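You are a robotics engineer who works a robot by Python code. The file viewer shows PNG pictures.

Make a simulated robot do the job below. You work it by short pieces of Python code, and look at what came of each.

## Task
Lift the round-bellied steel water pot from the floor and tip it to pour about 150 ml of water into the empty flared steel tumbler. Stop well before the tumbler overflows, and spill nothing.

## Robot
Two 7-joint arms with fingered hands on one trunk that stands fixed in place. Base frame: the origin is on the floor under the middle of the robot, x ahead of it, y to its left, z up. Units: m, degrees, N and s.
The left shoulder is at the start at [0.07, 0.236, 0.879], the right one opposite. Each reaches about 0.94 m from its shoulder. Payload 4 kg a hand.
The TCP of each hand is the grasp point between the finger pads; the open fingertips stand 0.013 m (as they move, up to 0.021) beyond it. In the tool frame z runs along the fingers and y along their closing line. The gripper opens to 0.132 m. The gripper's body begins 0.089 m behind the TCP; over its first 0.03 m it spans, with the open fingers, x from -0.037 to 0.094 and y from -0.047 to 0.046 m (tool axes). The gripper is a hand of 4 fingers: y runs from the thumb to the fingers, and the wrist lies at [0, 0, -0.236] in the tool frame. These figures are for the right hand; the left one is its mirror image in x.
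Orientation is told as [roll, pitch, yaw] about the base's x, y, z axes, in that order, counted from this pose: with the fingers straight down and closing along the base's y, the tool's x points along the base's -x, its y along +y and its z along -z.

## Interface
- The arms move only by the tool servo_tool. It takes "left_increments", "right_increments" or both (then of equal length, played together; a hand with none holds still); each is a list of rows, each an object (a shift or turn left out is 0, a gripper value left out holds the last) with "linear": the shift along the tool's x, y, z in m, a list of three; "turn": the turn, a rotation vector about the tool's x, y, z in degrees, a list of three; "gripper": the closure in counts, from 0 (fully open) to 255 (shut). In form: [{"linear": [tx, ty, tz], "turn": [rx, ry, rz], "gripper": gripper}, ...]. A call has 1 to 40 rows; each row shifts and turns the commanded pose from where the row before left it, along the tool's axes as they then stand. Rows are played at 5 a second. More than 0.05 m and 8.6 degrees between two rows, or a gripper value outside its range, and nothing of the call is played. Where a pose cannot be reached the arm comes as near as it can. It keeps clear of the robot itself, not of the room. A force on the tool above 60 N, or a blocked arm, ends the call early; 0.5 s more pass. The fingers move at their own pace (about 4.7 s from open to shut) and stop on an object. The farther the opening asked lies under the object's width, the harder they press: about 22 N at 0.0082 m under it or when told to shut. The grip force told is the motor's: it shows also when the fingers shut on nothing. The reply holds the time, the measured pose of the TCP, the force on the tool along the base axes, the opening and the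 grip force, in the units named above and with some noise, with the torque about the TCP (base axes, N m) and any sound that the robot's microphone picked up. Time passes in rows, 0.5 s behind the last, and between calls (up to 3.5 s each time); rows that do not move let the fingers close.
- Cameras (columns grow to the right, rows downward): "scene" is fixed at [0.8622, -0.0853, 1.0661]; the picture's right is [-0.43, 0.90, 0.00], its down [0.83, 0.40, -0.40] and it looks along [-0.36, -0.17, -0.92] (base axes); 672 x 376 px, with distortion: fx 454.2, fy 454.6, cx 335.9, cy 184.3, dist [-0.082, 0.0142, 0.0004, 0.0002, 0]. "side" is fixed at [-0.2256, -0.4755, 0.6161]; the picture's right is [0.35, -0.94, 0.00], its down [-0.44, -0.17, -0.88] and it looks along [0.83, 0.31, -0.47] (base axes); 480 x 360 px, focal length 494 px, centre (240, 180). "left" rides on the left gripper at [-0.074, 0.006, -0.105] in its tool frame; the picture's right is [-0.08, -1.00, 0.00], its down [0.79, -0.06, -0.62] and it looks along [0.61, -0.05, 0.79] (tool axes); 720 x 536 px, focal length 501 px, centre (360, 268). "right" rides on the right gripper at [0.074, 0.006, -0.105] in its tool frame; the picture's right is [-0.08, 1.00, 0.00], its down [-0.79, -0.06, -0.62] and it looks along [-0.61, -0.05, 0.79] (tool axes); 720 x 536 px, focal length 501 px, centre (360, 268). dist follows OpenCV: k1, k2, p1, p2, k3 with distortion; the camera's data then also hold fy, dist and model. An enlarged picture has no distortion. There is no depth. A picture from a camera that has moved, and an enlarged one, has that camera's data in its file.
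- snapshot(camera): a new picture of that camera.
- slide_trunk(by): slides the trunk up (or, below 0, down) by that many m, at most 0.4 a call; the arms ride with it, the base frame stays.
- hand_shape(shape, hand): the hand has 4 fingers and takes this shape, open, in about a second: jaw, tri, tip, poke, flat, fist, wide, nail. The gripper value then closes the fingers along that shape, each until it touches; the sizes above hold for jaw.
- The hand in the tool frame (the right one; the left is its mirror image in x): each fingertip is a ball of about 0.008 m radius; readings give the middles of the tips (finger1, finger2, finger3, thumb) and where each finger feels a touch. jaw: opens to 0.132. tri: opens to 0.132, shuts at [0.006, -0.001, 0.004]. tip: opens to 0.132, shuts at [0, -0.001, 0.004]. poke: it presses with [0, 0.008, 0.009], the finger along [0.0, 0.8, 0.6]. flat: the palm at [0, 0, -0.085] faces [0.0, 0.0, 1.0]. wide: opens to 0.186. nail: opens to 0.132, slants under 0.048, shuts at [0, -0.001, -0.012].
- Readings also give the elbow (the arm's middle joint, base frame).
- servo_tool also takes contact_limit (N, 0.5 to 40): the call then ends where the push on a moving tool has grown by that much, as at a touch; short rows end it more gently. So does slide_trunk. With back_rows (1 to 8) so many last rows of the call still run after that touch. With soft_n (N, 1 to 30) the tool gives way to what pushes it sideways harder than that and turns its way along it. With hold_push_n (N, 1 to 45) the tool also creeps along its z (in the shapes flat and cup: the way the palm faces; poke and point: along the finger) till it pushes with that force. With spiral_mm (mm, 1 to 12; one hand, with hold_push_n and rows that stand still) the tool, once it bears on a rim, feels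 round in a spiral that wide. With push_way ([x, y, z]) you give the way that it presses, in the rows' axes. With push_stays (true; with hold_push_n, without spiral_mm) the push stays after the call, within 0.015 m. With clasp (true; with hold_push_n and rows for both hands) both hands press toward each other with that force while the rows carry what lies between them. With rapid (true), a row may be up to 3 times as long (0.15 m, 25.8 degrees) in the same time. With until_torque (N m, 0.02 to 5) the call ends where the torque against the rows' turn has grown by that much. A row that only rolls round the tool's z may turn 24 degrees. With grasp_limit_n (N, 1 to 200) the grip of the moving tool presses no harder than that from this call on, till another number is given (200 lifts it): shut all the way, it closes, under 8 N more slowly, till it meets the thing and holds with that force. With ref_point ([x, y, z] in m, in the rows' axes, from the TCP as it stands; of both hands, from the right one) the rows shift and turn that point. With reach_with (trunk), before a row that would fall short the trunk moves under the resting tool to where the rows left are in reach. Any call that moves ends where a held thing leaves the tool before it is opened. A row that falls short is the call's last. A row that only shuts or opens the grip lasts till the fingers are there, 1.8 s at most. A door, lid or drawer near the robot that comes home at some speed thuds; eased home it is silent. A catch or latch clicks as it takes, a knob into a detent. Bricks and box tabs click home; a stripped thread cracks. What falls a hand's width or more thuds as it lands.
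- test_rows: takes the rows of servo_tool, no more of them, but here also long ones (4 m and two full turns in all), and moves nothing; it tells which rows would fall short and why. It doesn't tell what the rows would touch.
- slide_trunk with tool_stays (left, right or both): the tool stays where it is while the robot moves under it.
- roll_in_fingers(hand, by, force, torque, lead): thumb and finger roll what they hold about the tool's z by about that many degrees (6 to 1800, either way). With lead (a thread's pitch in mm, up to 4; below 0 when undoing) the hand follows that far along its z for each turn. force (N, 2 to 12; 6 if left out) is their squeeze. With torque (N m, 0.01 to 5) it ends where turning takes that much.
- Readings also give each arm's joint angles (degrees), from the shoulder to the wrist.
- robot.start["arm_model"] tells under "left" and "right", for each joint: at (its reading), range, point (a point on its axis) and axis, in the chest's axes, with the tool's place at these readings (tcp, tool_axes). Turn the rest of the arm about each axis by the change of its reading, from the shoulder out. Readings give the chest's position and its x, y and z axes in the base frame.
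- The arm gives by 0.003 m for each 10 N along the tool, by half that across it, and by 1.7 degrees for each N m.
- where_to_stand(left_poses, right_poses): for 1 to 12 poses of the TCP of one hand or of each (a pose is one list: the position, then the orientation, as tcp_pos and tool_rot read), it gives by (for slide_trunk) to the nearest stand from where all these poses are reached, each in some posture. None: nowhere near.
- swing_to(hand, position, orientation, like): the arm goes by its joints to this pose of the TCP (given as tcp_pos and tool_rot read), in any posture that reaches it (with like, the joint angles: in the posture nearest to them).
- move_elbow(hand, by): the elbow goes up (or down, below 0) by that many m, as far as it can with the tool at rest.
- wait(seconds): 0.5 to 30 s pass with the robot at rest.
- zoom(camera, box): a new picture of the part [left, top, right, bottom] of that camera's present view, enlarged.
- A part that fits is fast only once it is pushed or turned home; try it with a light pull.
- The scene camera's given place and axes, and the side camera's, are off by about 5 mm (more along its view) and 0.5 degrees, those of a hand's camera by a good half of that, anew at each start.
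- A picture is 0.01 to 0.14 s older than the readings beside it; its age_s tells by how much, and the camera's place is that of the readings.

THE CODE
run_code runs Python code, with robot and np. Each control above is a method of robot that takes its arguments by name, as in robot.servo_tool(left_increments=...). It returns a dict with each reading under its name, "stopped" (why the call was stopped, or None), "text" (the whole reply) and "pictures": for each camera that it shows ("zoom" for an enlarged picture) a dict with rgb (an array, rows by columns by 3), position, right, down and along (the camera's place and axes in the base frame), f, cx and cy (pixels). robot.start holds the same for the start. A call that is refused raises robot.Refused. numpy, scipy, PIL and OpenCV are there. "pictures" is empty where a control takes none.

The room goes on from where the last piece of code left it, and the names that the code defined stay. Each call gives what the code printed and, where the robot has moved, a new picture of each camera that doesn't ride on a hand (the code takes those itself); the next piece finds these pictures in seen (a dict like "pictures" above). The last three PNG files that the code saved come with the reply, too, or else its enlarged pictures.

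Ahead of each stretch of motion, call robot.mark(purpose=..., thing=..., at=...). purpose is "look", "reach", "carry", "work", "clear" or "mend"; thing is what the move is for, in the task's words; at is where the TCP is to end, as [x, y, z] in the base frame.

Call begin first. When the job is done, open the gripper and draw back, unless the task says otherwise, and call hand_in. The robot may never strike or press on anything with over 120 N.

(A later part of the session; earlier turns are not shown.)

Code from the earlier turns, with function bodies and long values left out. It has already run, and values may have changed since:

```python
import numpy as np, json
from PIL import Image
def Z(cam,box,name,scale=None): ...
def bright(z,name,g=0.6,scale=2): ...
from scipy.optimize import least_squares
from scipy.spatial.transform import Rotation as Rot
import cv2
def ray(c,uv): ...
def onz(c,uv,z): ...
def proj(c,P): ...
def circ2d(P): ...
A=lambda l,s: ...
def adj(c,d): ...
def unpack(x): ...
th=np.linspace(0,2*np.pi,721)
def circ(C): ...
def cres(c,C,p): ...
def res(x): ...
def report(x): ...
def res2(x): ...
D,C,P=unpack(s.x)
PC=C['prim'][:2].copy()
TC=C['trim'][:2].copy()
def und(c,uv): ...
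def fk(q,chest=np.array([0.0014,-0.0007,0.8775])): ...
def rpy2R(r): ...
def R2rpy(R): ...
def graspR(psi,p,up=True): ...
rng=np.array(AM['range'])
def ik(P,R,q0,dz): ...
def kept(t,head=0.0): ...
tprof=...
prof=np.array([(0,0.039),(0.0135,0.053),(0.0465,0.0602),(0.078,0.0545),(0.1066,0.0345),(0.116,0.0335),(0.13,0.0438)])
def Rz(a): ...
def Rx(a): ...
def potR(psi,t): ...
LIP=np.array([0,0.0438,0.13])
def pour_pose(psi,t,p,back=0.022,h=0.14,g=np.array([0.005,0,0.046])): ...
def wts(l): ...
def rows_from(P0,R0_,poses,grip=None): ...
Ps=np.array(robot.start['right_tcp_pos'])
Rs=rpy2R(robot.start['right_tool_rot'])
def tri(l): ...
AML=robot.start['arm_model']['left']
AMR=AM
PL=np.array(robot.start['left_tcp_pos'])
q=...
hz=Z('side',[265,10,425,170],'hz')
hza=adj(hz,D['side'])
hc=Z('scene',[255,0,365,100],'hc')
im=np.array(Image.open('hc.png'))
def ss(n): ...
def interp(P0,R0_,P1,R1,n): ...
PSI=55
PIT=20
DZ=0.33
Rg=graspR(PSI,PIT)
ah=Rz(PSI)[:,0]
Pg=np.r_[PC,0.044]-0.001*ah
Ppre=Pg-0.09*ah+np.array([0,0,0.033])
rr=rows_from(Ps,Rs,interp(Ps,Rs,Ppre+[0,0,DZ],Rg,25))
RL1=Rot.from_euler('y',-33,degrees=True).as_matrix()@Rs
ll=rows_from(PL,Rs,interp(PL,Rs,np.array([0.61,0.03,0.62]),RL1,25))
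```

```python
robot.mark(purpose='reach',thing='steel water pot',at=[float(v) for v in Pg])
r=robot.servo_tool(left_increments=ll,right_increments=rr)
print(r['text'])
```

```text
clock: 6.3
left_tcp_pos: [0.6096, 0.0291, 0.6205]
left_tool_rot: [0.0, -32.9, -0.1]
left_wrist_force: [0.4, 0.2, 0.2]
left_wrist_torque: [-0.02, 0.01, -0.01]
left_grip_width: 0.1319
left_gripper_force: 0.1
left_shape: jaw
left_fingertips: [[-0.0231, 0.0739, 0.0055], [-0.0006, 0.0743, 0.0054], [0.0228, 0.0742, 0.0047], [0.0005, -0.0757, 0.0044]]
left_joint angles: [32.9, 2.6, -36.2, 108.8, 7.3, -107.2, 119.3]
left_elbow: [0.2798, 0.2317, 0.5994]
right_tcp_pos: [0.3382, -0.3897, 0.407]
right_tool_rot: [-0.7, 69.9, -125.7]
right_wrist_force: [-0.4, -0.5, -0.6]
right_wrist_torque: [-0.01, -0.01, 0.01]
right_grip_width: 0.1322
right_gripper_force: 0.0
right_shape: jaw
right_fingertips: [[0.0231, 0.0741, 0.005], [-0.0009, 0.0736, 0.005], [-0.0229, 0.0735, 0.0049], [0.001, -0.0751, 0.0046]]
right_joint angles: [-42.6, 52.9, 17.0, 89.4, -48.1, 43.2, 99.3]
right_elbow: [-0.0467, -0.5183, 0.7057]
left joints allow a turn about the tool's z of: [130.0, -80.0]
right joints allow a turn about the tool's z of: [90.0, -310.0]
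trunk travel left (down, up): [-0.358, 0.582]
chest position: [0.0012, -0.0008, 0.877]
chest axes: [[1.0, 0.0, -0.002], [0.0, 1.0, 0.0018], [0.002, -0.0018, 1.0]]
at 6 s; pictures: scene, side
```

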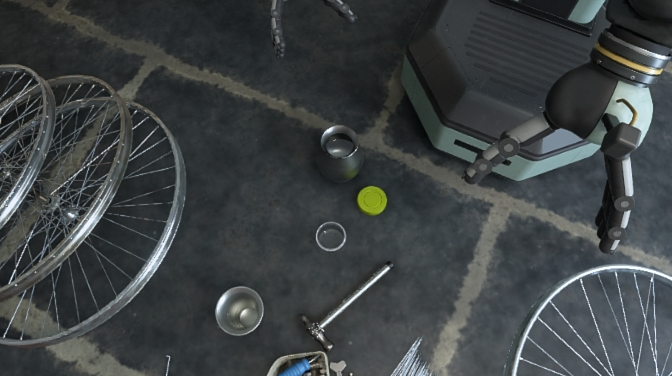

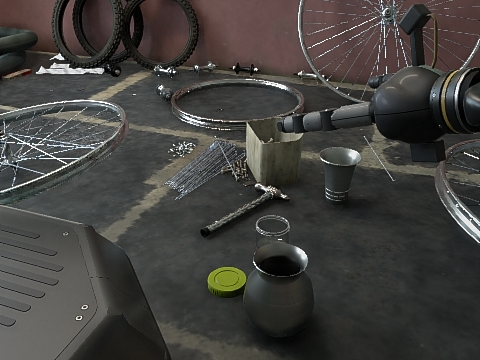

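```python
def show(r,keys=('clock','stopped','right_tcp_pos','right_tool_rot','right_wrist_force','right_wrist_torque','right_grip_width','right_gripper_force','right_fingertips','right_joint angles','right_elbow','chest position')):
    print('\n'.join(l for l in r['text'].split('\n') if not l.startswith('left') and not l.startswith('chest axes')))
r=robot.hand_shape(shape='wide',hand='right'); show(r)
r=robot.slide_trunk(by=-DZ); show(r)
h1=robot.snapshot(camera='right')['pictures']['right']; bright(h1,'h1',0.7,1.5)
```

```text
clock: 7.2
right_tcp_pos: [0.3385, -0.3892, 0.4068]
right_tool_rot: [-0.7, 69.9, -125.7]
right_wrist_force: [0.1, 1.5, -0.6]
right_wrist_torque: [0.0, -0.02, 0.01]
right_grip_width: 0.1844
right_gripper_force: 0.0
right_shape: wide
right_fingertips: [[0.023, 0.1006, -0.0119], [0.0, 0.1006, -0.0123], [-0.023, 0.1002, -0.0125], [0.0004, -0.1009, -0.0144]]
right_joint angles: [-42.5, 52.8, 16.9, 89.4, -48.1, 43.2, 99.3]
right_elbow: [-0.0443, -0.5214, 0.7066]
trunk travel left (down, up): [-0.358, 0.582]
chest position: [0.0011, -0.0008, 0.877]
clock: 11.8
right_tcp_pos: [0.3386, -0.3882, 0.0778]
right_tool_rot: [-0.7, 69.9, -125.8]
right_wrist_force: [0.7, 0.3, 0.2]
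right_wrist_torque: [-0.02, -0.03, 0.01]
right_grip_width: 0.1848
right_gripper_force: 0.0
right_shape: wide
right_fingertips: [[0.023, 0.1006, -0.0119], [0.0, 0.1006, -0.0123], [-0.023, 0.1002, -0.0125], [0.0009, -0.102, -0.016]]
right_joint angles: [-42.6, 53.1, 16.7, 89.4, -47.6, 43.3, 99.5]
right_elbow: [-0.0469, -0.5185, 0.3752]
trunk travel left (down, up): [-0.028, 0.912]
chest position: [0.0002, -0.0003, 0.5473]
at 12 s; pictures: scene, side, h1.png
```

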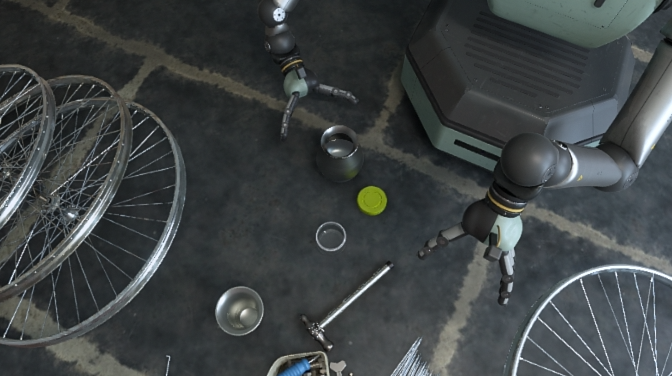

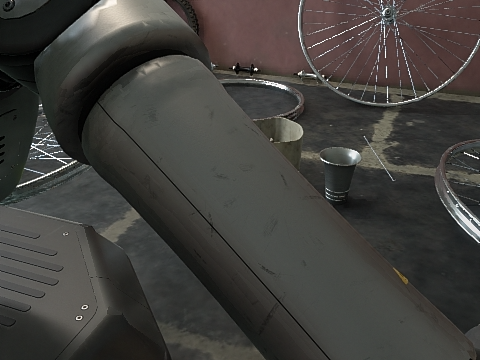

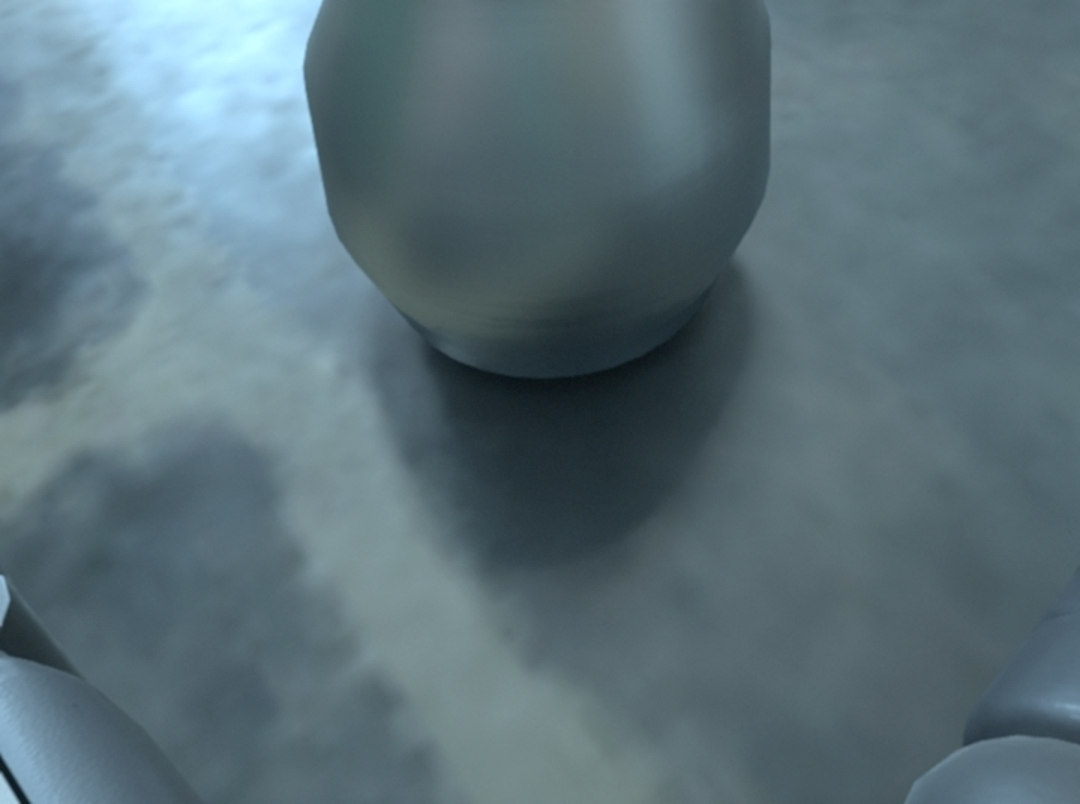

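```python
Dt=np.r_[Rs.T@D['right'][:3],Rs.T@D['right'][3:]]
def adjh(c,R): return adj(c,np.r_[R@Dt[:3],R@Dt[3:]])
Rn=rpy2R(r['right_tool_rot'])
zf=np.arange(0,0.1301,0.0005); rf=np.interp(zf,prof[:,0],prof[:,1])
def sil_res(c,p,O,ax):
    # signed miss distance of each ray from the pot (base centre O, axis ax)
    d=ray(c,p); t=np.linalg.norm(O+0.065*ax-c['position'])+np.arange(-0.11,0.11,0.0002)
    X=c['position']-O+d[:,None,:]*t[None,:,None]; z=X@ax; rad=np.linalg.norm(X-z[...,None]*ax,axis=2)
    best=np.full(z.shape,9.0); pp=np.r_[[[0,0]],prof]
    for a,b in zip(pp[:-1],pp[1:]):
        e=b-a; u=np.clip(((z-a[0])*e[0]+(rad-a[1])*e[1])/(e@e),0,1)
        best=np.minimum(best,np.hypot(z-a[0]-u*e[0],rad-a[1]-u*e[1]))
    ins=(z>0)&(z<0.13)&(rad<np.interp(z,prof[:,0],prof[:,1]))
    return np.where(ins,-best,best).min(1)
p1=A([(323,2),(305,62),(315,140),(330,215),(340,240),(380,290),(435,346),(490,371),(545,378),(610,368),(670,338),(710,293),(745,235),(768,185),(771,110),(771,40)],1.5)
for c in (h1,adjh(h1,Rn)):
    s_=least_squares(lambda x:sil_res(c,p1,np.r_[x/1000,0],np.array([0,0,1.]))*1000,PC*1000,diff_step=1e-4); print(s_.x,np.round(s_.fun,1))
print(PC)
for i in range(2):
    w=robot.wait(seconds=2); print(w['right_wrist_force'],w['right_wrist_torque'],w['left_wrist_force'])
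show(w); print(w.keys())
```

```text
[ 391.8246 -312.4225] [ 0.8  0.4 -0.1 -0.3  0.  -0.1 -0.3  0.   0.2  0.2  0.1 -0.3  0.3  0.2
  0.1  0.2]
[ 391.2915 -312.2671] [-0.  -0.3 -0.5 -0.6 -0.1 -0.1 -0.2  0.3  0.5  0.4  0.1 -0.5  0.  -0.2
 -0.6 -0.5]
[ 0.3906 -0.3136]
[0.0, 0.7, 0.9] [-0.02, 0.02, 0.02] [-0.1, 0.5, -0.5]
[-0.1, 0.0, -0.3] [-0.01, 0.0, 0.0] [-0.2, 0.1, 0.0]
clock: 15.8
right_tcp_pos: [0.3382, -0.3892, 0.0782]
right_tool_rot: [-0.7, 69.9, -125.7]
right_wrist_force: [-0.1, 0.0, -0.3]
right_mean force: [-0.17, 0.13, 0.1]
right_wrist_torque: [-0.01, 0.0, 0.0]
right_grip_width: 0.1848
right_gripper_force: 0.1
right_shape: wide
right_fingertips: [[0.023, 0.1006, -0.0119], [0.0, 0.1006, -0.0123], [-0.023, 0.1002, -0.0125], [0.0009, -0.102, -0.016]]
right_joint angles: [-42.5, 53.1, 16.5, 89.3, -47.5, 43.4, 99.5]
right_elbow: [-0.0469, -0.5185, 0.3752]
trunk travel left (down, up): [-0.028, 0.912]
chest position: [0.0002, -0.0003, 0.5473]
dict_keys(['stopped', 'text', 'clock', 'left_tcp_pos', 'left_tool_rot', 'left_wrist_force', 'left_mean force', 'left_wrist_torque', 'left_grip_width', 'left_gripper_force', 'left_shape', 'left_fingertips', 'left_joint angles', 'left_elbow', 'right_tcp_pos', 'right_tool_rot', 'right_wrist_force', 'right_mean force', 'right_wrist_torque', 'right_grip_width', 'right_gripper_force', 'right_shape', 'right_fingertips', 'right_joint angles', 'right_elbow', 'trunk travel left (down, up)', 'chest position', 'chest axes', 'pictures'])
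at 16 s; pictures: scene, side
```

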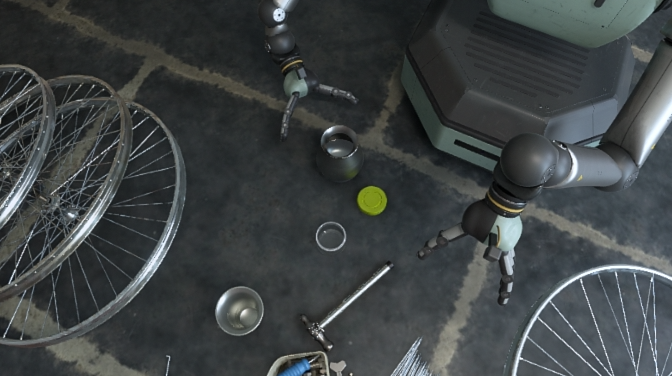

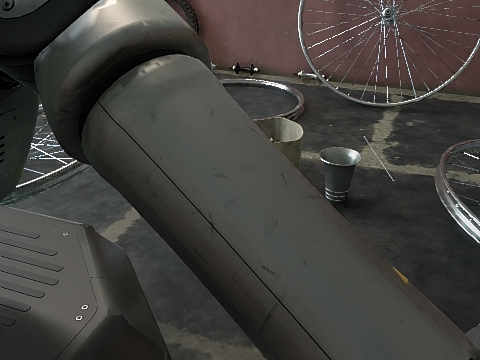

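```python
PC2=np.array([0.3912,-0.3125])
def cur(r): return np.array(r['right_tcp_pos']),rpy2R(r['right_tool_rot'])
Pg=np.r_[PC2,0.044]-0.001*ah
Pn=np.array([0.3384,-0.3888,0.078]); Rn=cur(w)[1]
n=10
rr=rows_from(Pn,Rn,interp(Pn,Rn,Pg,Rg,n),grip=[0,0,0,0,6,12,18,24,30,36])
r=robot.servo_tool(right_increments=rr); show(r)
h2=robot.snapshot(camera='right')['pictures']['right']; bright(h2,'h2',0.7,1.5)
g1=Z('scene',[280,85,400,195],'g1'); bright(g1,'g1',0.7,2)
```

```text
clock: 18.2
right_tcp_pos: [0.3912, -0.3133, 0.0447]
right_tool_rot: [1.0, 70.1, -124.0]
right_wrist_force: [-0.1, -1.3, -0.4]
right_wrist_torque: [0.0, 0.03, 0.02]
right_grip_width: 0.1622
right_gripper_force: 0.1
right_shape: wide
right_fingertips: [[0.0226, 0.0894, -0.005], [0.0006, 0.0894, -0.0036], [-0.0234, 0.0894, -0.0042], [-0.0004, -0.0881, -0.0047]]
right_joint angles: [-28.4, 47.1, 4.2, 89.8, -45.1, 32.5, 100.1]
right_elbow: [-0.0122, -0.4929, 0.3267]
right joints allow a turn about the tool's z of: [90.0, -310.0]
trunk travel left (down, up): [-0.028, 0.912]
chest position: [0.0003, -0.0002, 0.5473]
g1 (378, 672, 3) 1552.9 321.8 341.0
at 18 s; pictures: scene, side, h2.png, g1.png
```

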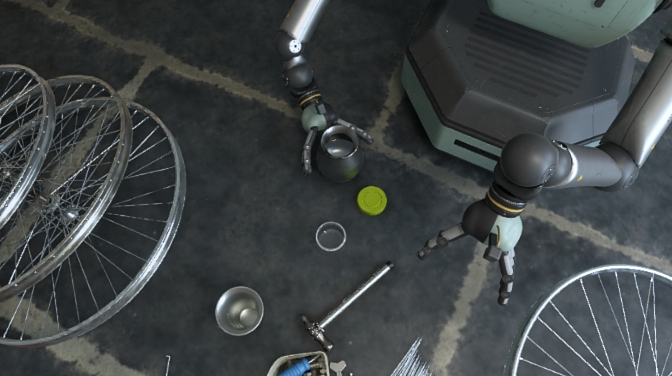

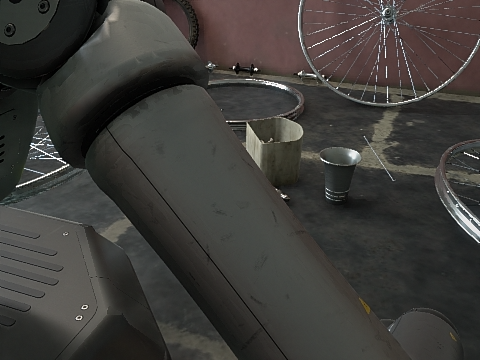

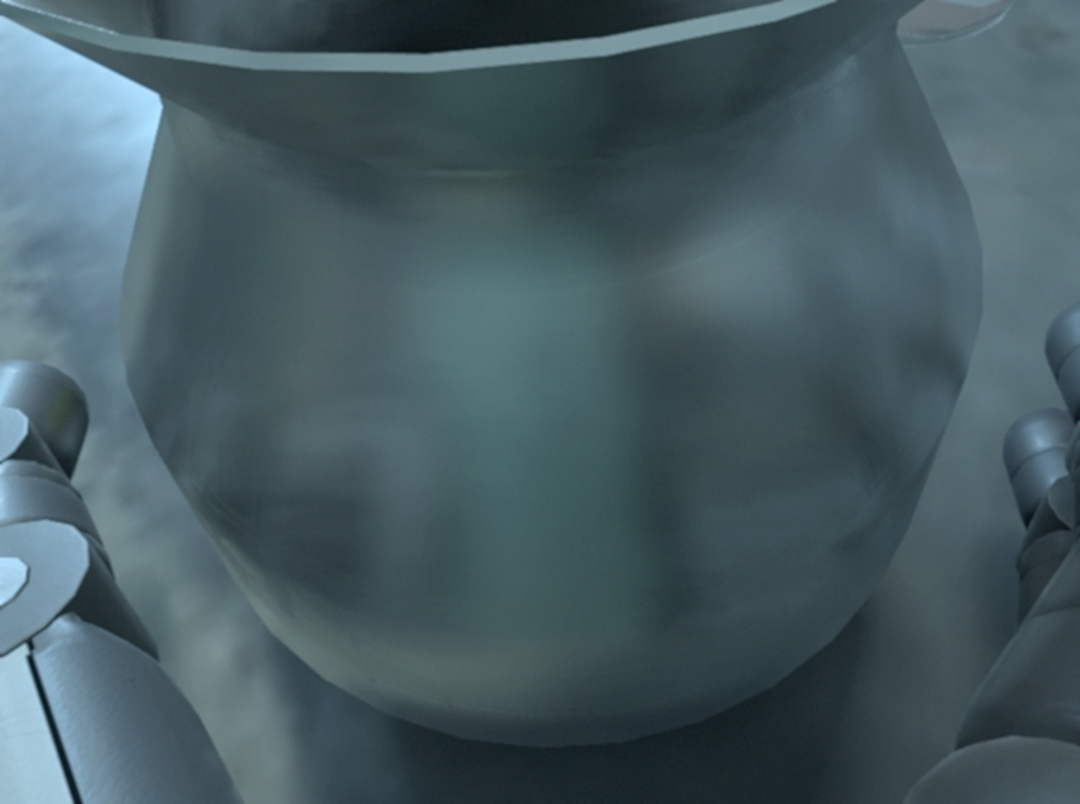

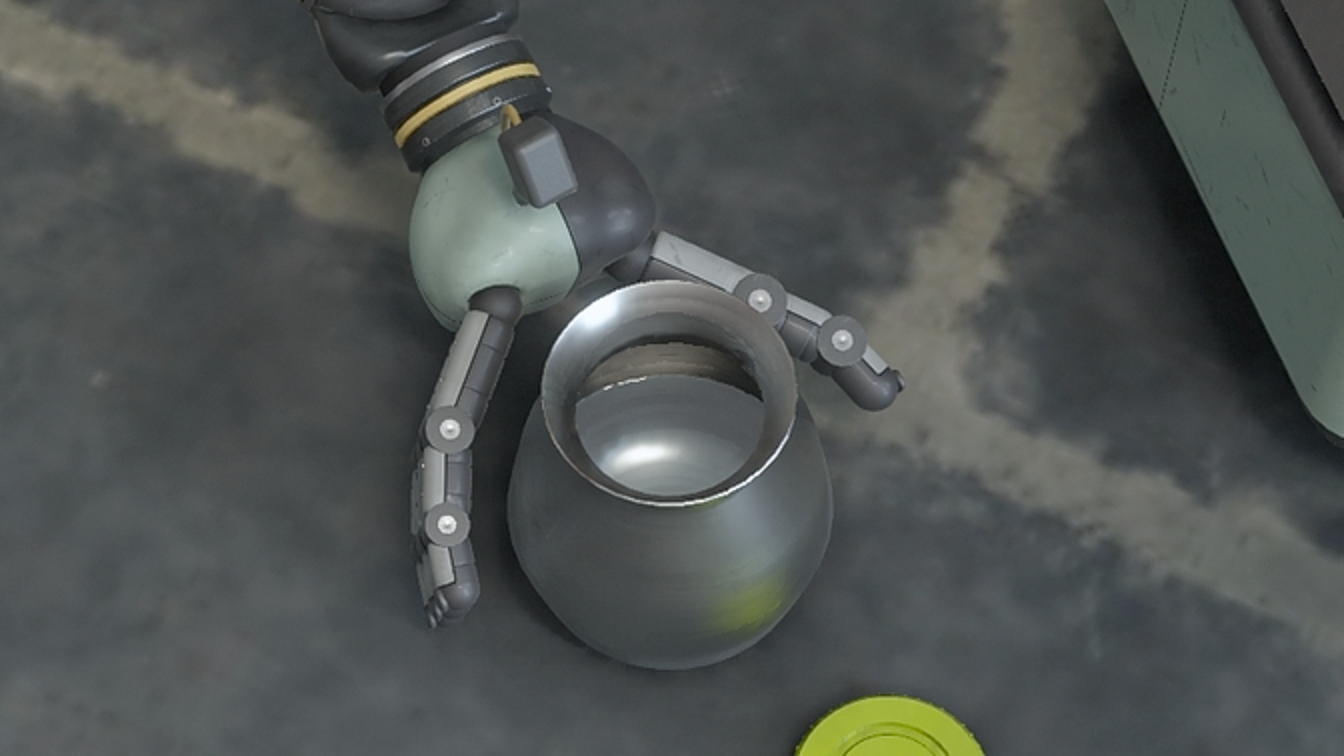

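```python
p2=A([(161,103),(143,190),(124,280),(120,330),(128,385),(160,455),(215,545),(272,635),(325,680),(400,716),(480,740),(550,747),(625,741),(705,720),(778,683),(835,637),(880,580),(920,500),(968,370),(982,305),(982,250),(965,190),(925,100)],1.5)
Pn,Rn=cur(r)
for c in (h2,adjh(h2,Rn)):
    s_=least_squares(lambda x:sil_res(c,p2,np.r_[x/1000,0],np.array([0,0,1.]))*1000,PC*1000,diff_step=1e-4); print(s_.x,np.round(s_.fun,1), Rn.T@(np.r_[s_.x/1000,0.0447]-Pn))
r=robot.servo_tool(right_increments=[{'gripper':255},{},{},{}]); show(r)
h3=robot.snapshot(camera='right')['pictures']['right']; bright(h3,'h3',0.7,1.5)
g2=Z('scene',[280,85,400,195],'g2'); bright(g2,'g2',0.7,2)
```

```text
[ 391.2519 -314.6861] [ 0.8  0.8  0.8  0.7  0.4 -0.1 -0.4  0.   0.  -0.4 -0.2 -0.  -0.   0.1
  0.  -0.1 -0.4 -0.1  0.1  0.3  0.8  1.   0.8] [-0.0004  0.0008 -0.001 ]
[ 390.7515 -313.2026] [-0.1 -0.2 -0.2 -0.1 -0.1 -0.3 -0.7  0.   0.1 -0.1  0.2  0.3  0.3  0.4
  0.2 -0.  -0.4 -0.4 -0.3 -0.3 -0.1 -0.1 -0.3] [-0.0001 -0.0004 -0.0002]
clock: 21.3
right_tcp_pos: [0.3912, -0.3129, 0.0447]
right_tool_rot: [0.7, 70.1, -124.6]
right_wrist_force: [-0.8, 2.7, -0.8]
right_mean force: [0.09, 0.31, 0.13]
right_wrist_torque: [0.02, 0.06, 0.01]
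right_grip_width: 0.1102
right_gripper_force: 22.5
right_shape: wide
right_fingertips: [[0.0235, 0.0627, 0.0053], [-0.0003, 0.0656, 0.0051], [-0.0226, 0.0601, 0.0062], [0.0, -0.0639, 0.0035]]
right_touch: [[0.0212, 0.057, 0.0], [0.0024, 0.0612, 0.0062], [-0.0225, 0.0542, 0.0055], [-0.0012, -0.0581, -0.0058]]
right_joint angles: [-28.4, 47.1, 4.3, 89.9, -45.2, 32.3, 100.3]
right_elbow: [-0.0139, -0.4905, 0.3294]
right joints allow a turn about the tool's z of: [90.0, -310.0]
trunk travel left (down, up): [-0.028, 0.912]
chest position: [0.0003, -0.0001, 0.5473]
g2 (378, 672, 3) 1552.9 321.8 341.0
at 21 s; pictures: scene, side, h3.png, g2.png
```

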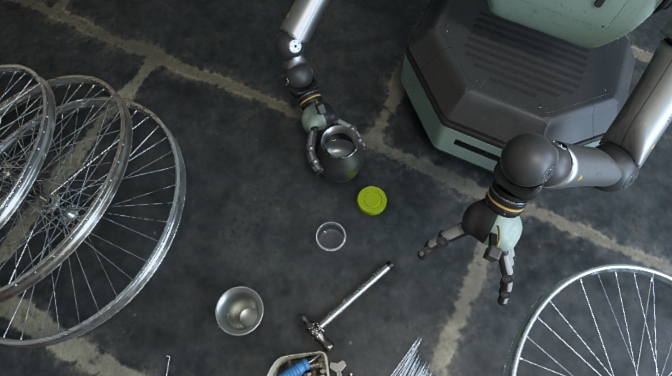

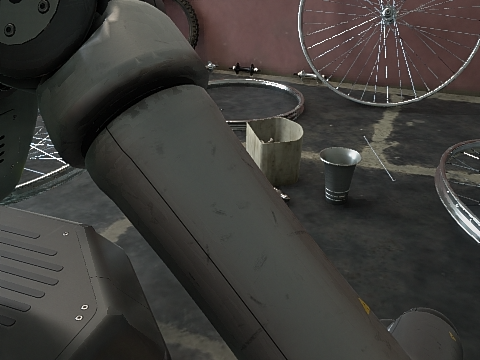

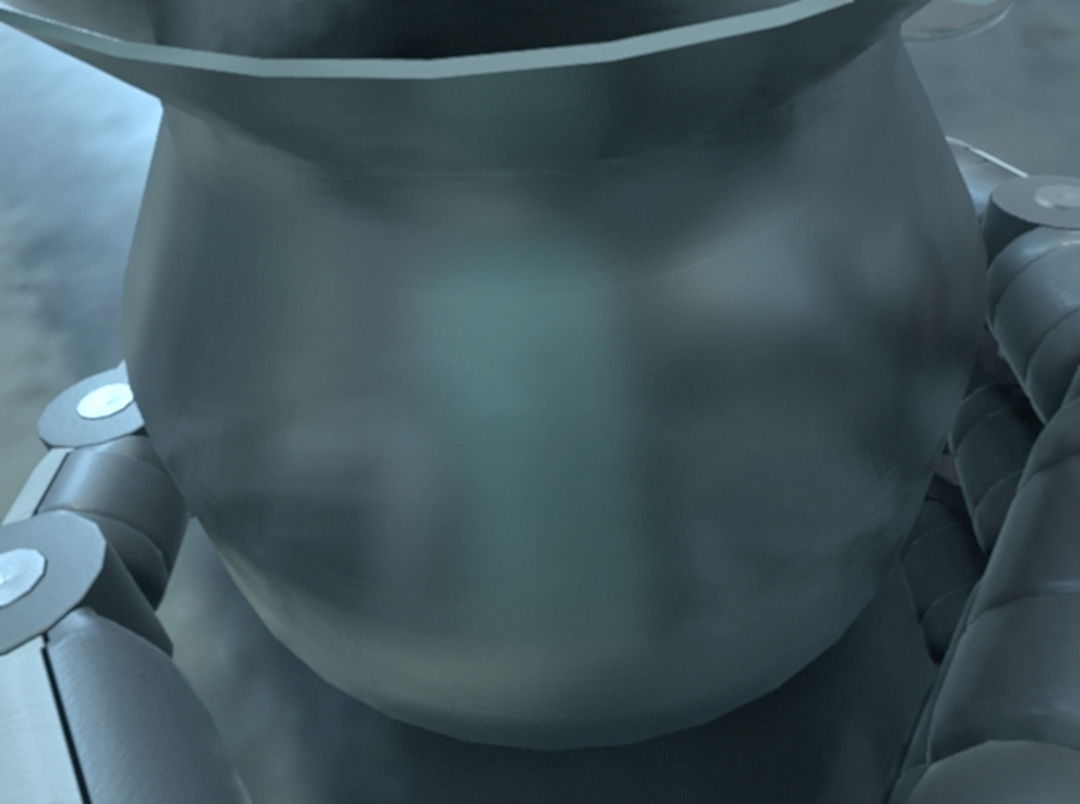

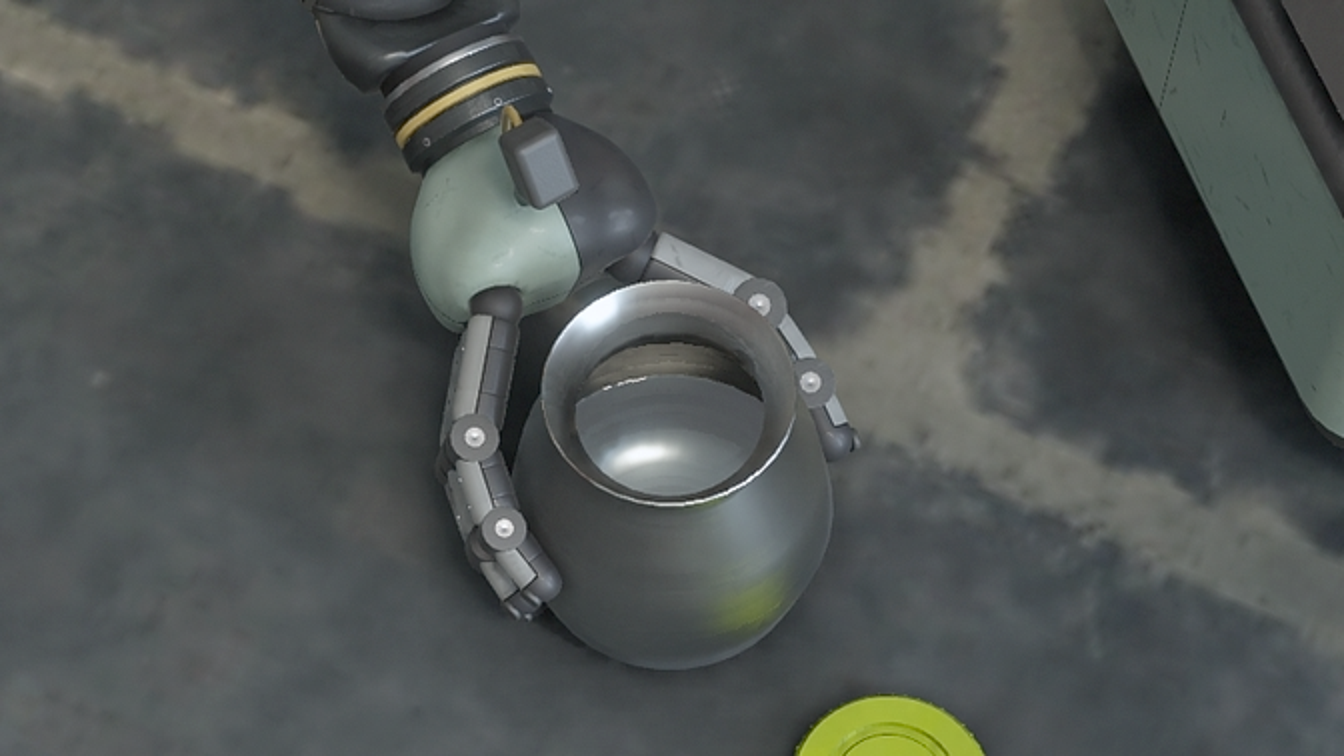

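```python
Pgr,Rgr=cur(r)
psi_g=np.degrees(np.arctan2(Rgr[1,2],Rgr[0,2])); O0=np.array([0.3909,-0.3130,0])
Rpt=Rgr.T@Rz(psi_g); Opt=Rgr.T@(O0-Pgr); print(psi_g,Opt)
robot.mark(purpose='carry',thing='steel water pot',at=[0.812,-0.445,0.155])
rr=rows_from(Pgr,Rgr,interp(Pgr,Rgr,Pgr+[0.0,0,0.09],Rgr,10))
r=robot.servo_tool(right_increments=rr); show(r)
w=robot.wait(seconds=4); show(w)
h4=robot.snapshot(camera='right')['pictures']['right']; bright(h4,'h4',0.7,1.5)
g3=Z('scene',[270,65,390,175],'g3'); bright(g3,'g3',0.7,2)
```

```text
54.655552190633124 [-0.0421 -0.0004  0.015 ]
clock: 23.6
right_tcp_pos: [0.3907, -0.3129, 0.1324]
right_tool_rot: [1.0, 70.2, -124.1]
right_wrist_force: [0.7, 0.3, -5.9]
right_wrist_torque: [0.01, 0.0, 0.01]
right_grip_width: 0.1103
right_gripper_force: 22.1
right_shape: wide
right_fingertips: [[0.0235, 0.0627, 0.0053], [-0.0003, 0.0656, 0.0051], [-0.0226, 0.0601, 0.0062], [0.0, -0.0639, 0.0035]]
right_touch: [[0.0225, 0.0574, -0.0004], [0.0023, 0.0611, 0.005], [-0.022, 0.0535, 0.0061], [-0.001, -0.0582, -0.0054]]
right_joint angles: [-38.9, 48.2, 20.0, 106.0, -47.2, 28.5, 110.9]
right_elbow: [-0.0489, -0.5021, 0.3584]
right joints allow a turn about the tool's z of: [70.0, -310.0]
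trunk travel left (down, up): [-0.028, 0.912]
chest position: [0.0004, -0.0003, 0.5473]
clock: 27.6
right_tcp_pos: [0.3907, -0.3129, 0.1323]
right_tool_rot: [1.0, 70.2, -124.1]
right_wrist_force: [0.4, 0.3, -5.3]
right_mean force: [0.0, 0.1, -5.11]
right_wrist_torque: [0.0, 0.01, 0.0]
right_grip_width: 0.1103
right_gripper_force: 22.0
right_shape: wide
right_fingertips: [[0.0235, 0.0627, 0.0053], [-0.0003, 0.0656, 0.0051], [-0.0226, 0.0601, 0.0062], [0.0, -0.0639, 0.0035]]
right_touch: [[0.022, 0.057, -0.0011], [0.0013, 0.0611, 0.0048], [-0.0215, 0.054, 0.0062], [-0.0004, -0.0585, -0.0061]]
right_joint angles: [-38.9, 48.2, 19.9, 105.9, -47.2, 28.5, 110.9]
right_elbow: [-0.0489, -0.5021, 0.3584]
trunk travel left (down, up): [-0.028, 0.912]
chest position: [0.0004, -0.0003, 0.5473]
g3 (378, 672, 3) 1546.8 356.1 409.1
at 28 s; pictures: scene, side, h4.png, g3.png
```

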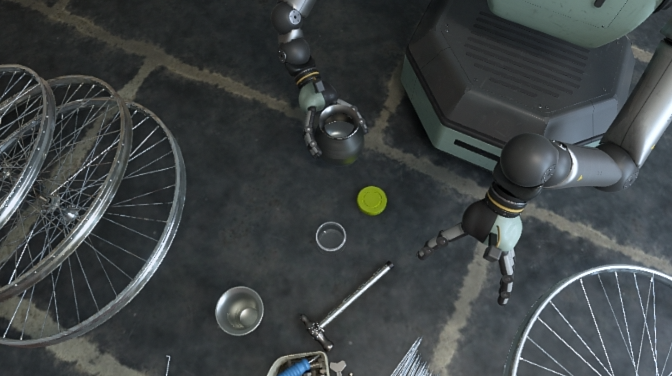

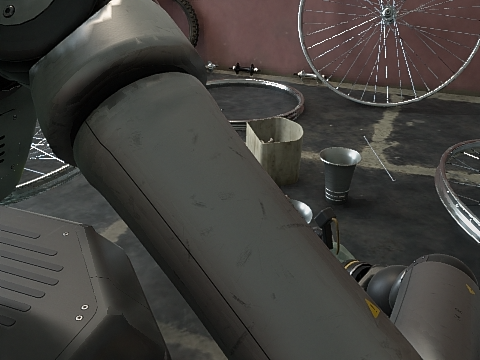

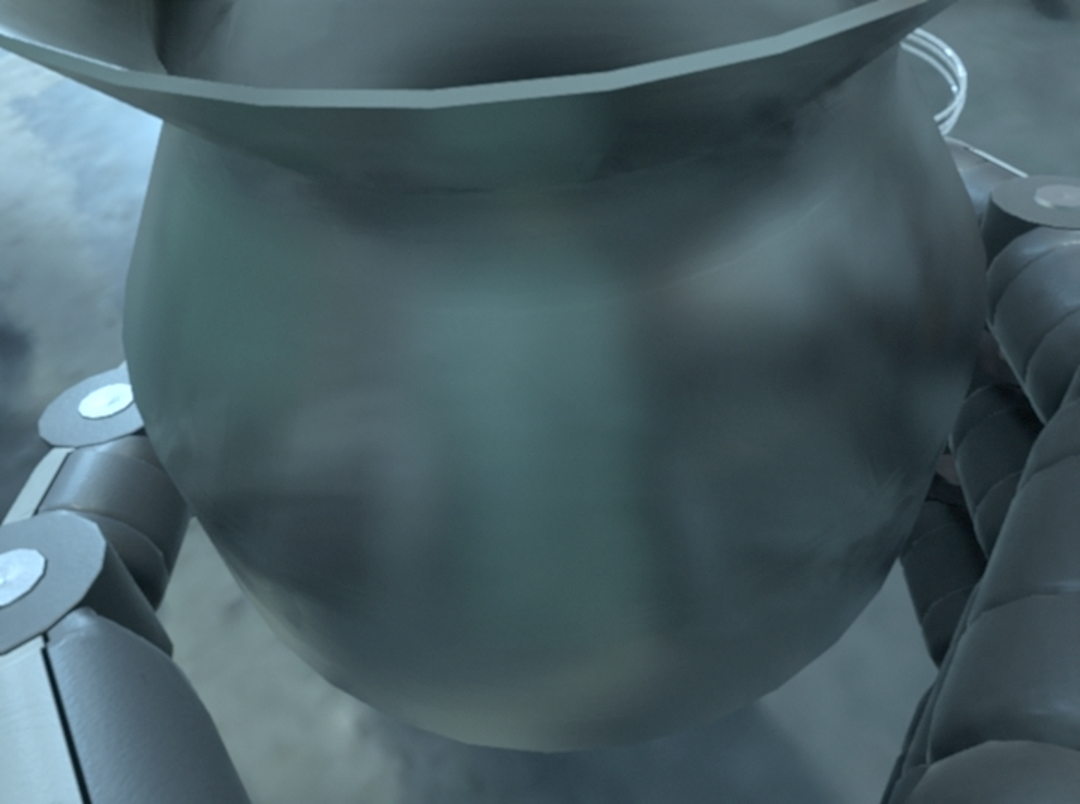

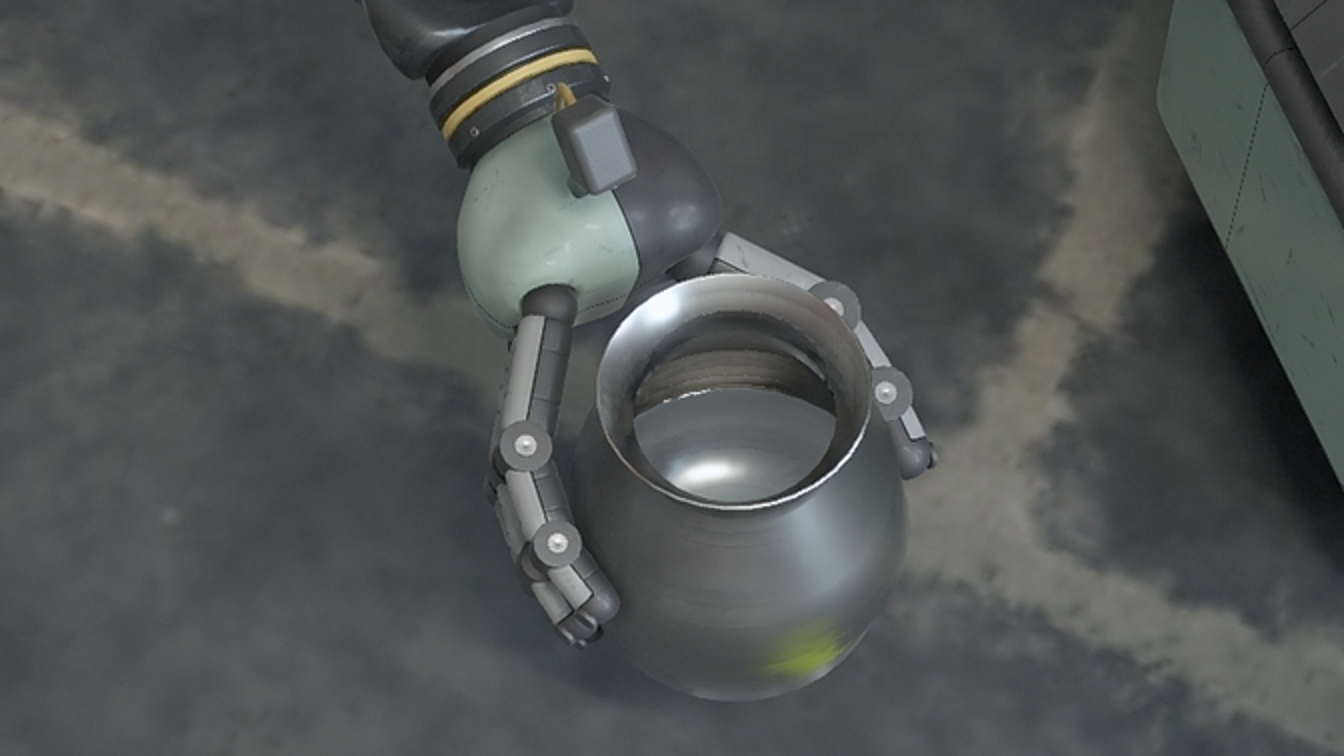

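```python
from scipy.spatial import cKDTree
a_=np.linspace(0,2*np.pi,90,endpoint=False)
def rev(pf,dz=0.002):
    z=np.arange(pf[0,0],pf[-1,0]+1e-6,dz); rr_=np.interp(z,pf[:,0],pf[:,1])
    return np.array([(r_*np.cos(a),r_*np.sin(a),z_) for z_,r_ in zip(z,rr_) for a in a_])
potpts=rev(prof); tum=cKDTree(rev(tprof+[0,0.001])+np.r_[TC,0.001]); jar=cKDTree(rev(np.array([(0,0.035),(0.06,0.035)]))+np.r_[C['jar'][:2],0])
def seg(a,b,n=6): return [np.array(a)+(np.array(b)-np.array(a))*u for u in np.linspace(0,1,n)]
hs=[(p,0.012) for p in seg((0,-0.028,-0.09),(0,-0.056,-0.044))+seg((0,-0.056,-0.044),(0,-0.065,0.004))]+[(np.array([0.08,0.006,-0.11]),0.024),(np.array([0,0,-0.115]),0.052),(np.array([0,0,-0.17]),0.04),(np.array([0,0,-0.236]),0.062),(np.array([0,0,-0.31]),0.062)]
hp=np.array([p for p,_ in hs]); hr=np.array([x for _,x in hs])
def clear(P_,R_):
    X=P_+(R_@(Opt[:,None]+Rpt@potpts.T)).T; H=P_+hp@R_.T
    return np.round([tum.query(X)[0].min(),(tum.query(H)[0]-hr).min(),jar.query(X)[0].min(),(jar.query(H)[0]-hr).min(),X[:,2].min()],3)
PSP=-8
def ppose(t,back,h,psi=PSP):
    Rp=potR(psi,t); lip=np.r_[TC,h]-back*Rz(psi)[:,1]
    o=lip-Rp@LIP; R_=Rp@Rpt.T
    return o-R_@Opt,R_
for t,b,h in [(50,0.03,0.165),(55,0.026,0.157),(60,0.022,0.15),(65,0.02,0.146),(70,0.02,0.143),(75,0.02,0.141),(80,0.02,0.139),(85,0.02,0.138)]:
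    print(t,ppose(t,b,h)[0],clear(*ppose(t,b,h)))
Pn,Rn=cur(w)
Pe,Re=ppose(50,0.03,0.167)
def sm(u): u=np.clip(u,0,1); return u*u*(3-2*u)
def carry_path(Pa,Pe,n,t_end,psi0):
    out=[]; c1=Pa+np.array([0.12,-0.08,0.015]); c2=Pe+np.array([-0.12,-0.02,0.0])
    for k in range(0,n+1):
        u=k/n; s=sm(u)
        P_=(1-s)**3*Pa+3*s*(1-s)**2*c1+3*s*s*(1-s)*c2+s**3*Pe
        out.append((P_,potR(psi0+(PSP-psi0)*sm(u/0.85),t_end*sm((u-0.4)/0.6))@Rpt.T))
    return out
path=carry_path(Pn,Pe,36,50,psi_g)[1:]
for P_,R_ in path[2::3]: print(P_,clear(P_,R_))
rr=rows_from(Pn,Rn,path)
ext=rows_from(Pe,Re,[ppose(65,0.02,0.146),ppose(75,0.02,0.141),ppose(88,0.02,0.138)])
print(robot.test_rows(right_increments=rr+ext)['text'])
```

```text
50 [ 0.8107 -0.4535  0.1439] [0.014 0.025 0.225 0.098 0.083]
55 [ 0.811  -0.451   0.1441] [0.012 0.028 0.223 0.09  0.083]
60 [ 0.8115 -0.4478  0.1454] [0.009 0.029 0.221 0.083 0.084]
65 [ 0.8118 -0.4459  0.1498] [0.008 0.03  0.221 0.079 0.089]
70 [ 0.8119 -0.4452  0.1552] [0.01  0.032 0.219 0.076 0.095]
75 [ 0.8121 -0.4438  0.1614] [0.012 0.034 0.218 0.073 0.102]
80 [ 0.8123 -0.4417  0.1675] [0.013 0.035 0.217 0.07  0.108]
85 [ 0.8127 -0.4389  0.1744] [0.015 0.037 0.216 0.066 0.114]
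[ 0.3979 -0.3176  0.1332] [0.321 0.402 0.123 0.205 0.088]
[ 0.4183 -0.3306  0.1354] [0.301 0.39  0.111 0.185 0.091]
[ 0.4509 -0.3501  0.1382] [0.269 0.357 0.097 0.156 0.093]
[ 0.494  -0.3735  0.141 ] [0.228 0.306 0.088 0.124 0.096]
[ 0.5452 -0.3981  0.1432] [0.183 0.245 0.09  0.102 0.098]
[ 0.6007 -0.4207  0.1447] [0.137 0.181 0.106 0.1   0.098]
[ 0.6562 -0.4388  0.1455] [0.096 0.12  0.134 0.122 0.094]
[ 0.7073 -0.4506  0.1458] [0.063 0.069 0.163 0.145 0.09 ]
[ 0.7505 -0.4559  0.1459] [0.041 0.038 0.189 0.136 0.087]
[ 0.7831 -0.4564  0.1459] [0.025 0.028 0.21  0.114 0.086]
[ 0.8035 -0.4546  0.1459] [0.017 0.026 0.222 0.103 0.086]
[ 0.8107 -0.4535  0.1459] [0.014 0.025 0.226 0.1   0.085]
every row is in reach
right fingertips at the last pose, as now bent (base frame): [[0.828, -0.421, 0.242], [0.817, -0.442, 0.246], [0.808, -0.462, 0.239], [0.817, -0.437, 0.116]]
at 28 s; pictures: scene, side
```

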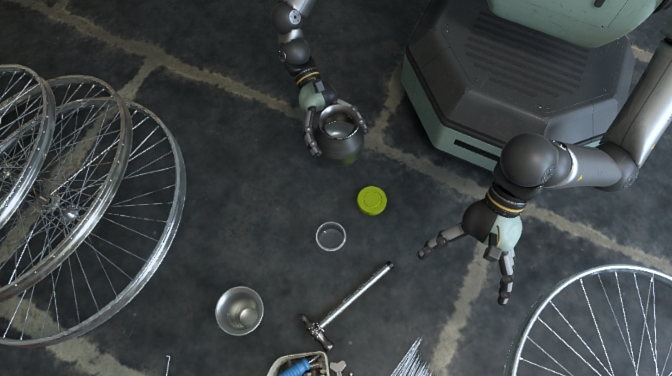

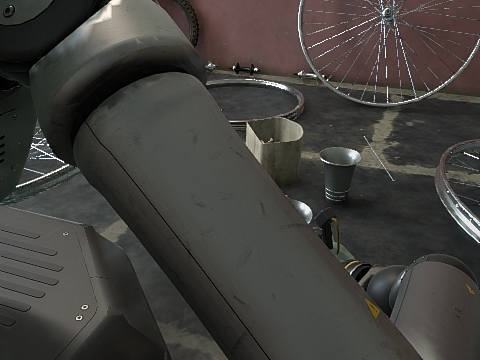

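```python
Pe,Re=ppose(48,0.036,0.172)
robot.mark(purpose='carry',thing='steel water pot',at=[float(v) for v in Pe])
path=carry_path(Pn,Pe,36,48,psi_g)[1:]
r=robot.servo_tool(right_increments=rows_from(Pn,Rn,path)); show(r)
def state(r):
    P_,R_=cur(r); Rp=R_@Rpt; O=P_+R_@Opt; ax=Rp[:,2]
    dn=np.array([0,0,-1.])+ax*ax[2]; dn/=np.linalg.norm(dn)
    lip=O+0.13*ax+0.0438*dn
    print('tilt',round(np.degrees(np.arccos(ax[2])),2),'dir',round(np.degrees(np.arctan2(ax[1],ax[0])),1),'lip',lip,'rel',Rz(PSP).T@(lip-np.r_[TC,0.12]))
    return O,Rp
O,Rp=state(r); print(Pe)
def look(tag,O,Rp,ov=True):
    out=[]
    for cn,box in (('scene',[150,255,280,345]),('side',[305,110,425,210])):
        z=robot.zoom(camera=cn,box=box)['pictures']['zoom']; nm=f'{tag}_{cn}'; bright(z,nm,0.7,2); out.append(z)
        if ov:
            im=np.array(Image.open(nm+'.png')); za=adj(z,D[cn])
            for Q in (O+circ([0,0,0.13,0.0438])@Rp.T,O+circ([0,0,0.0135,0.053])@Rp.T,circ(C['trim'])):
                for u in proj(za,Q)[::12]*2: cv2.circle(im,(int(round(u[0])),int(round(u[1]))),1,(255,0,0),-1)
            Image.fromarray(im).save(nm+'.png')
    return out
v1=look('v1',O,Rp)
h5=robot.snapshot(camera='right')['pictures']['right']; bright(h5,'h5',0.7,1.5)
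```

```text
clock: 36.0
right_tcp_pos: [0.8101, -0.459, 0.1473]
right_tool_rot: [72.8, 38.7, -124.0]
right_wrist_force: [0.0, -0.2, -4.3]
right_wrist_torque: [-0.03, 0.02, -0.01]
right_grip_width: 0.1087
right_gripper_force: 21.6
right_shape: wide
right_fingertips: [[0.0231, 0.0603, 0.0052], [0.0, 0.0656, 0.0055], [-0.0231, 0.0588, 0.0057], [-0.0004, -0.0646, 0.0035]]
right_touch: [[0.0222, 0.0555, -0.0001], [0.0013, 0.0593, 0.005], [-0.0227, 0.0527, 0.0058], [0.0, -0.0586, -0.0072]]
right_joint angles: [27.6, 21.5, -18.9, 58.7, 21.1, -17.0, 69.6]
right_elbow: [0.2481, -0.3525, 0.2715]
right joints allow a turn about the tool's z of: [250.0, -350.0]
trunk travel left (down, up): [-0.028, 0.912]
chest position: [0.0019, -0.0012, 0.5496]
tilt 47.97 dir 81.9 lip [ 0.823  -0.3671  0.1717] rel [ 0.0004 -0.0363  0.0517]
[ 0.81   -0.4587  0.1476]
at 36 s; pictures: scene, side, v1_scene.png, v1_side.png, h5.png
```

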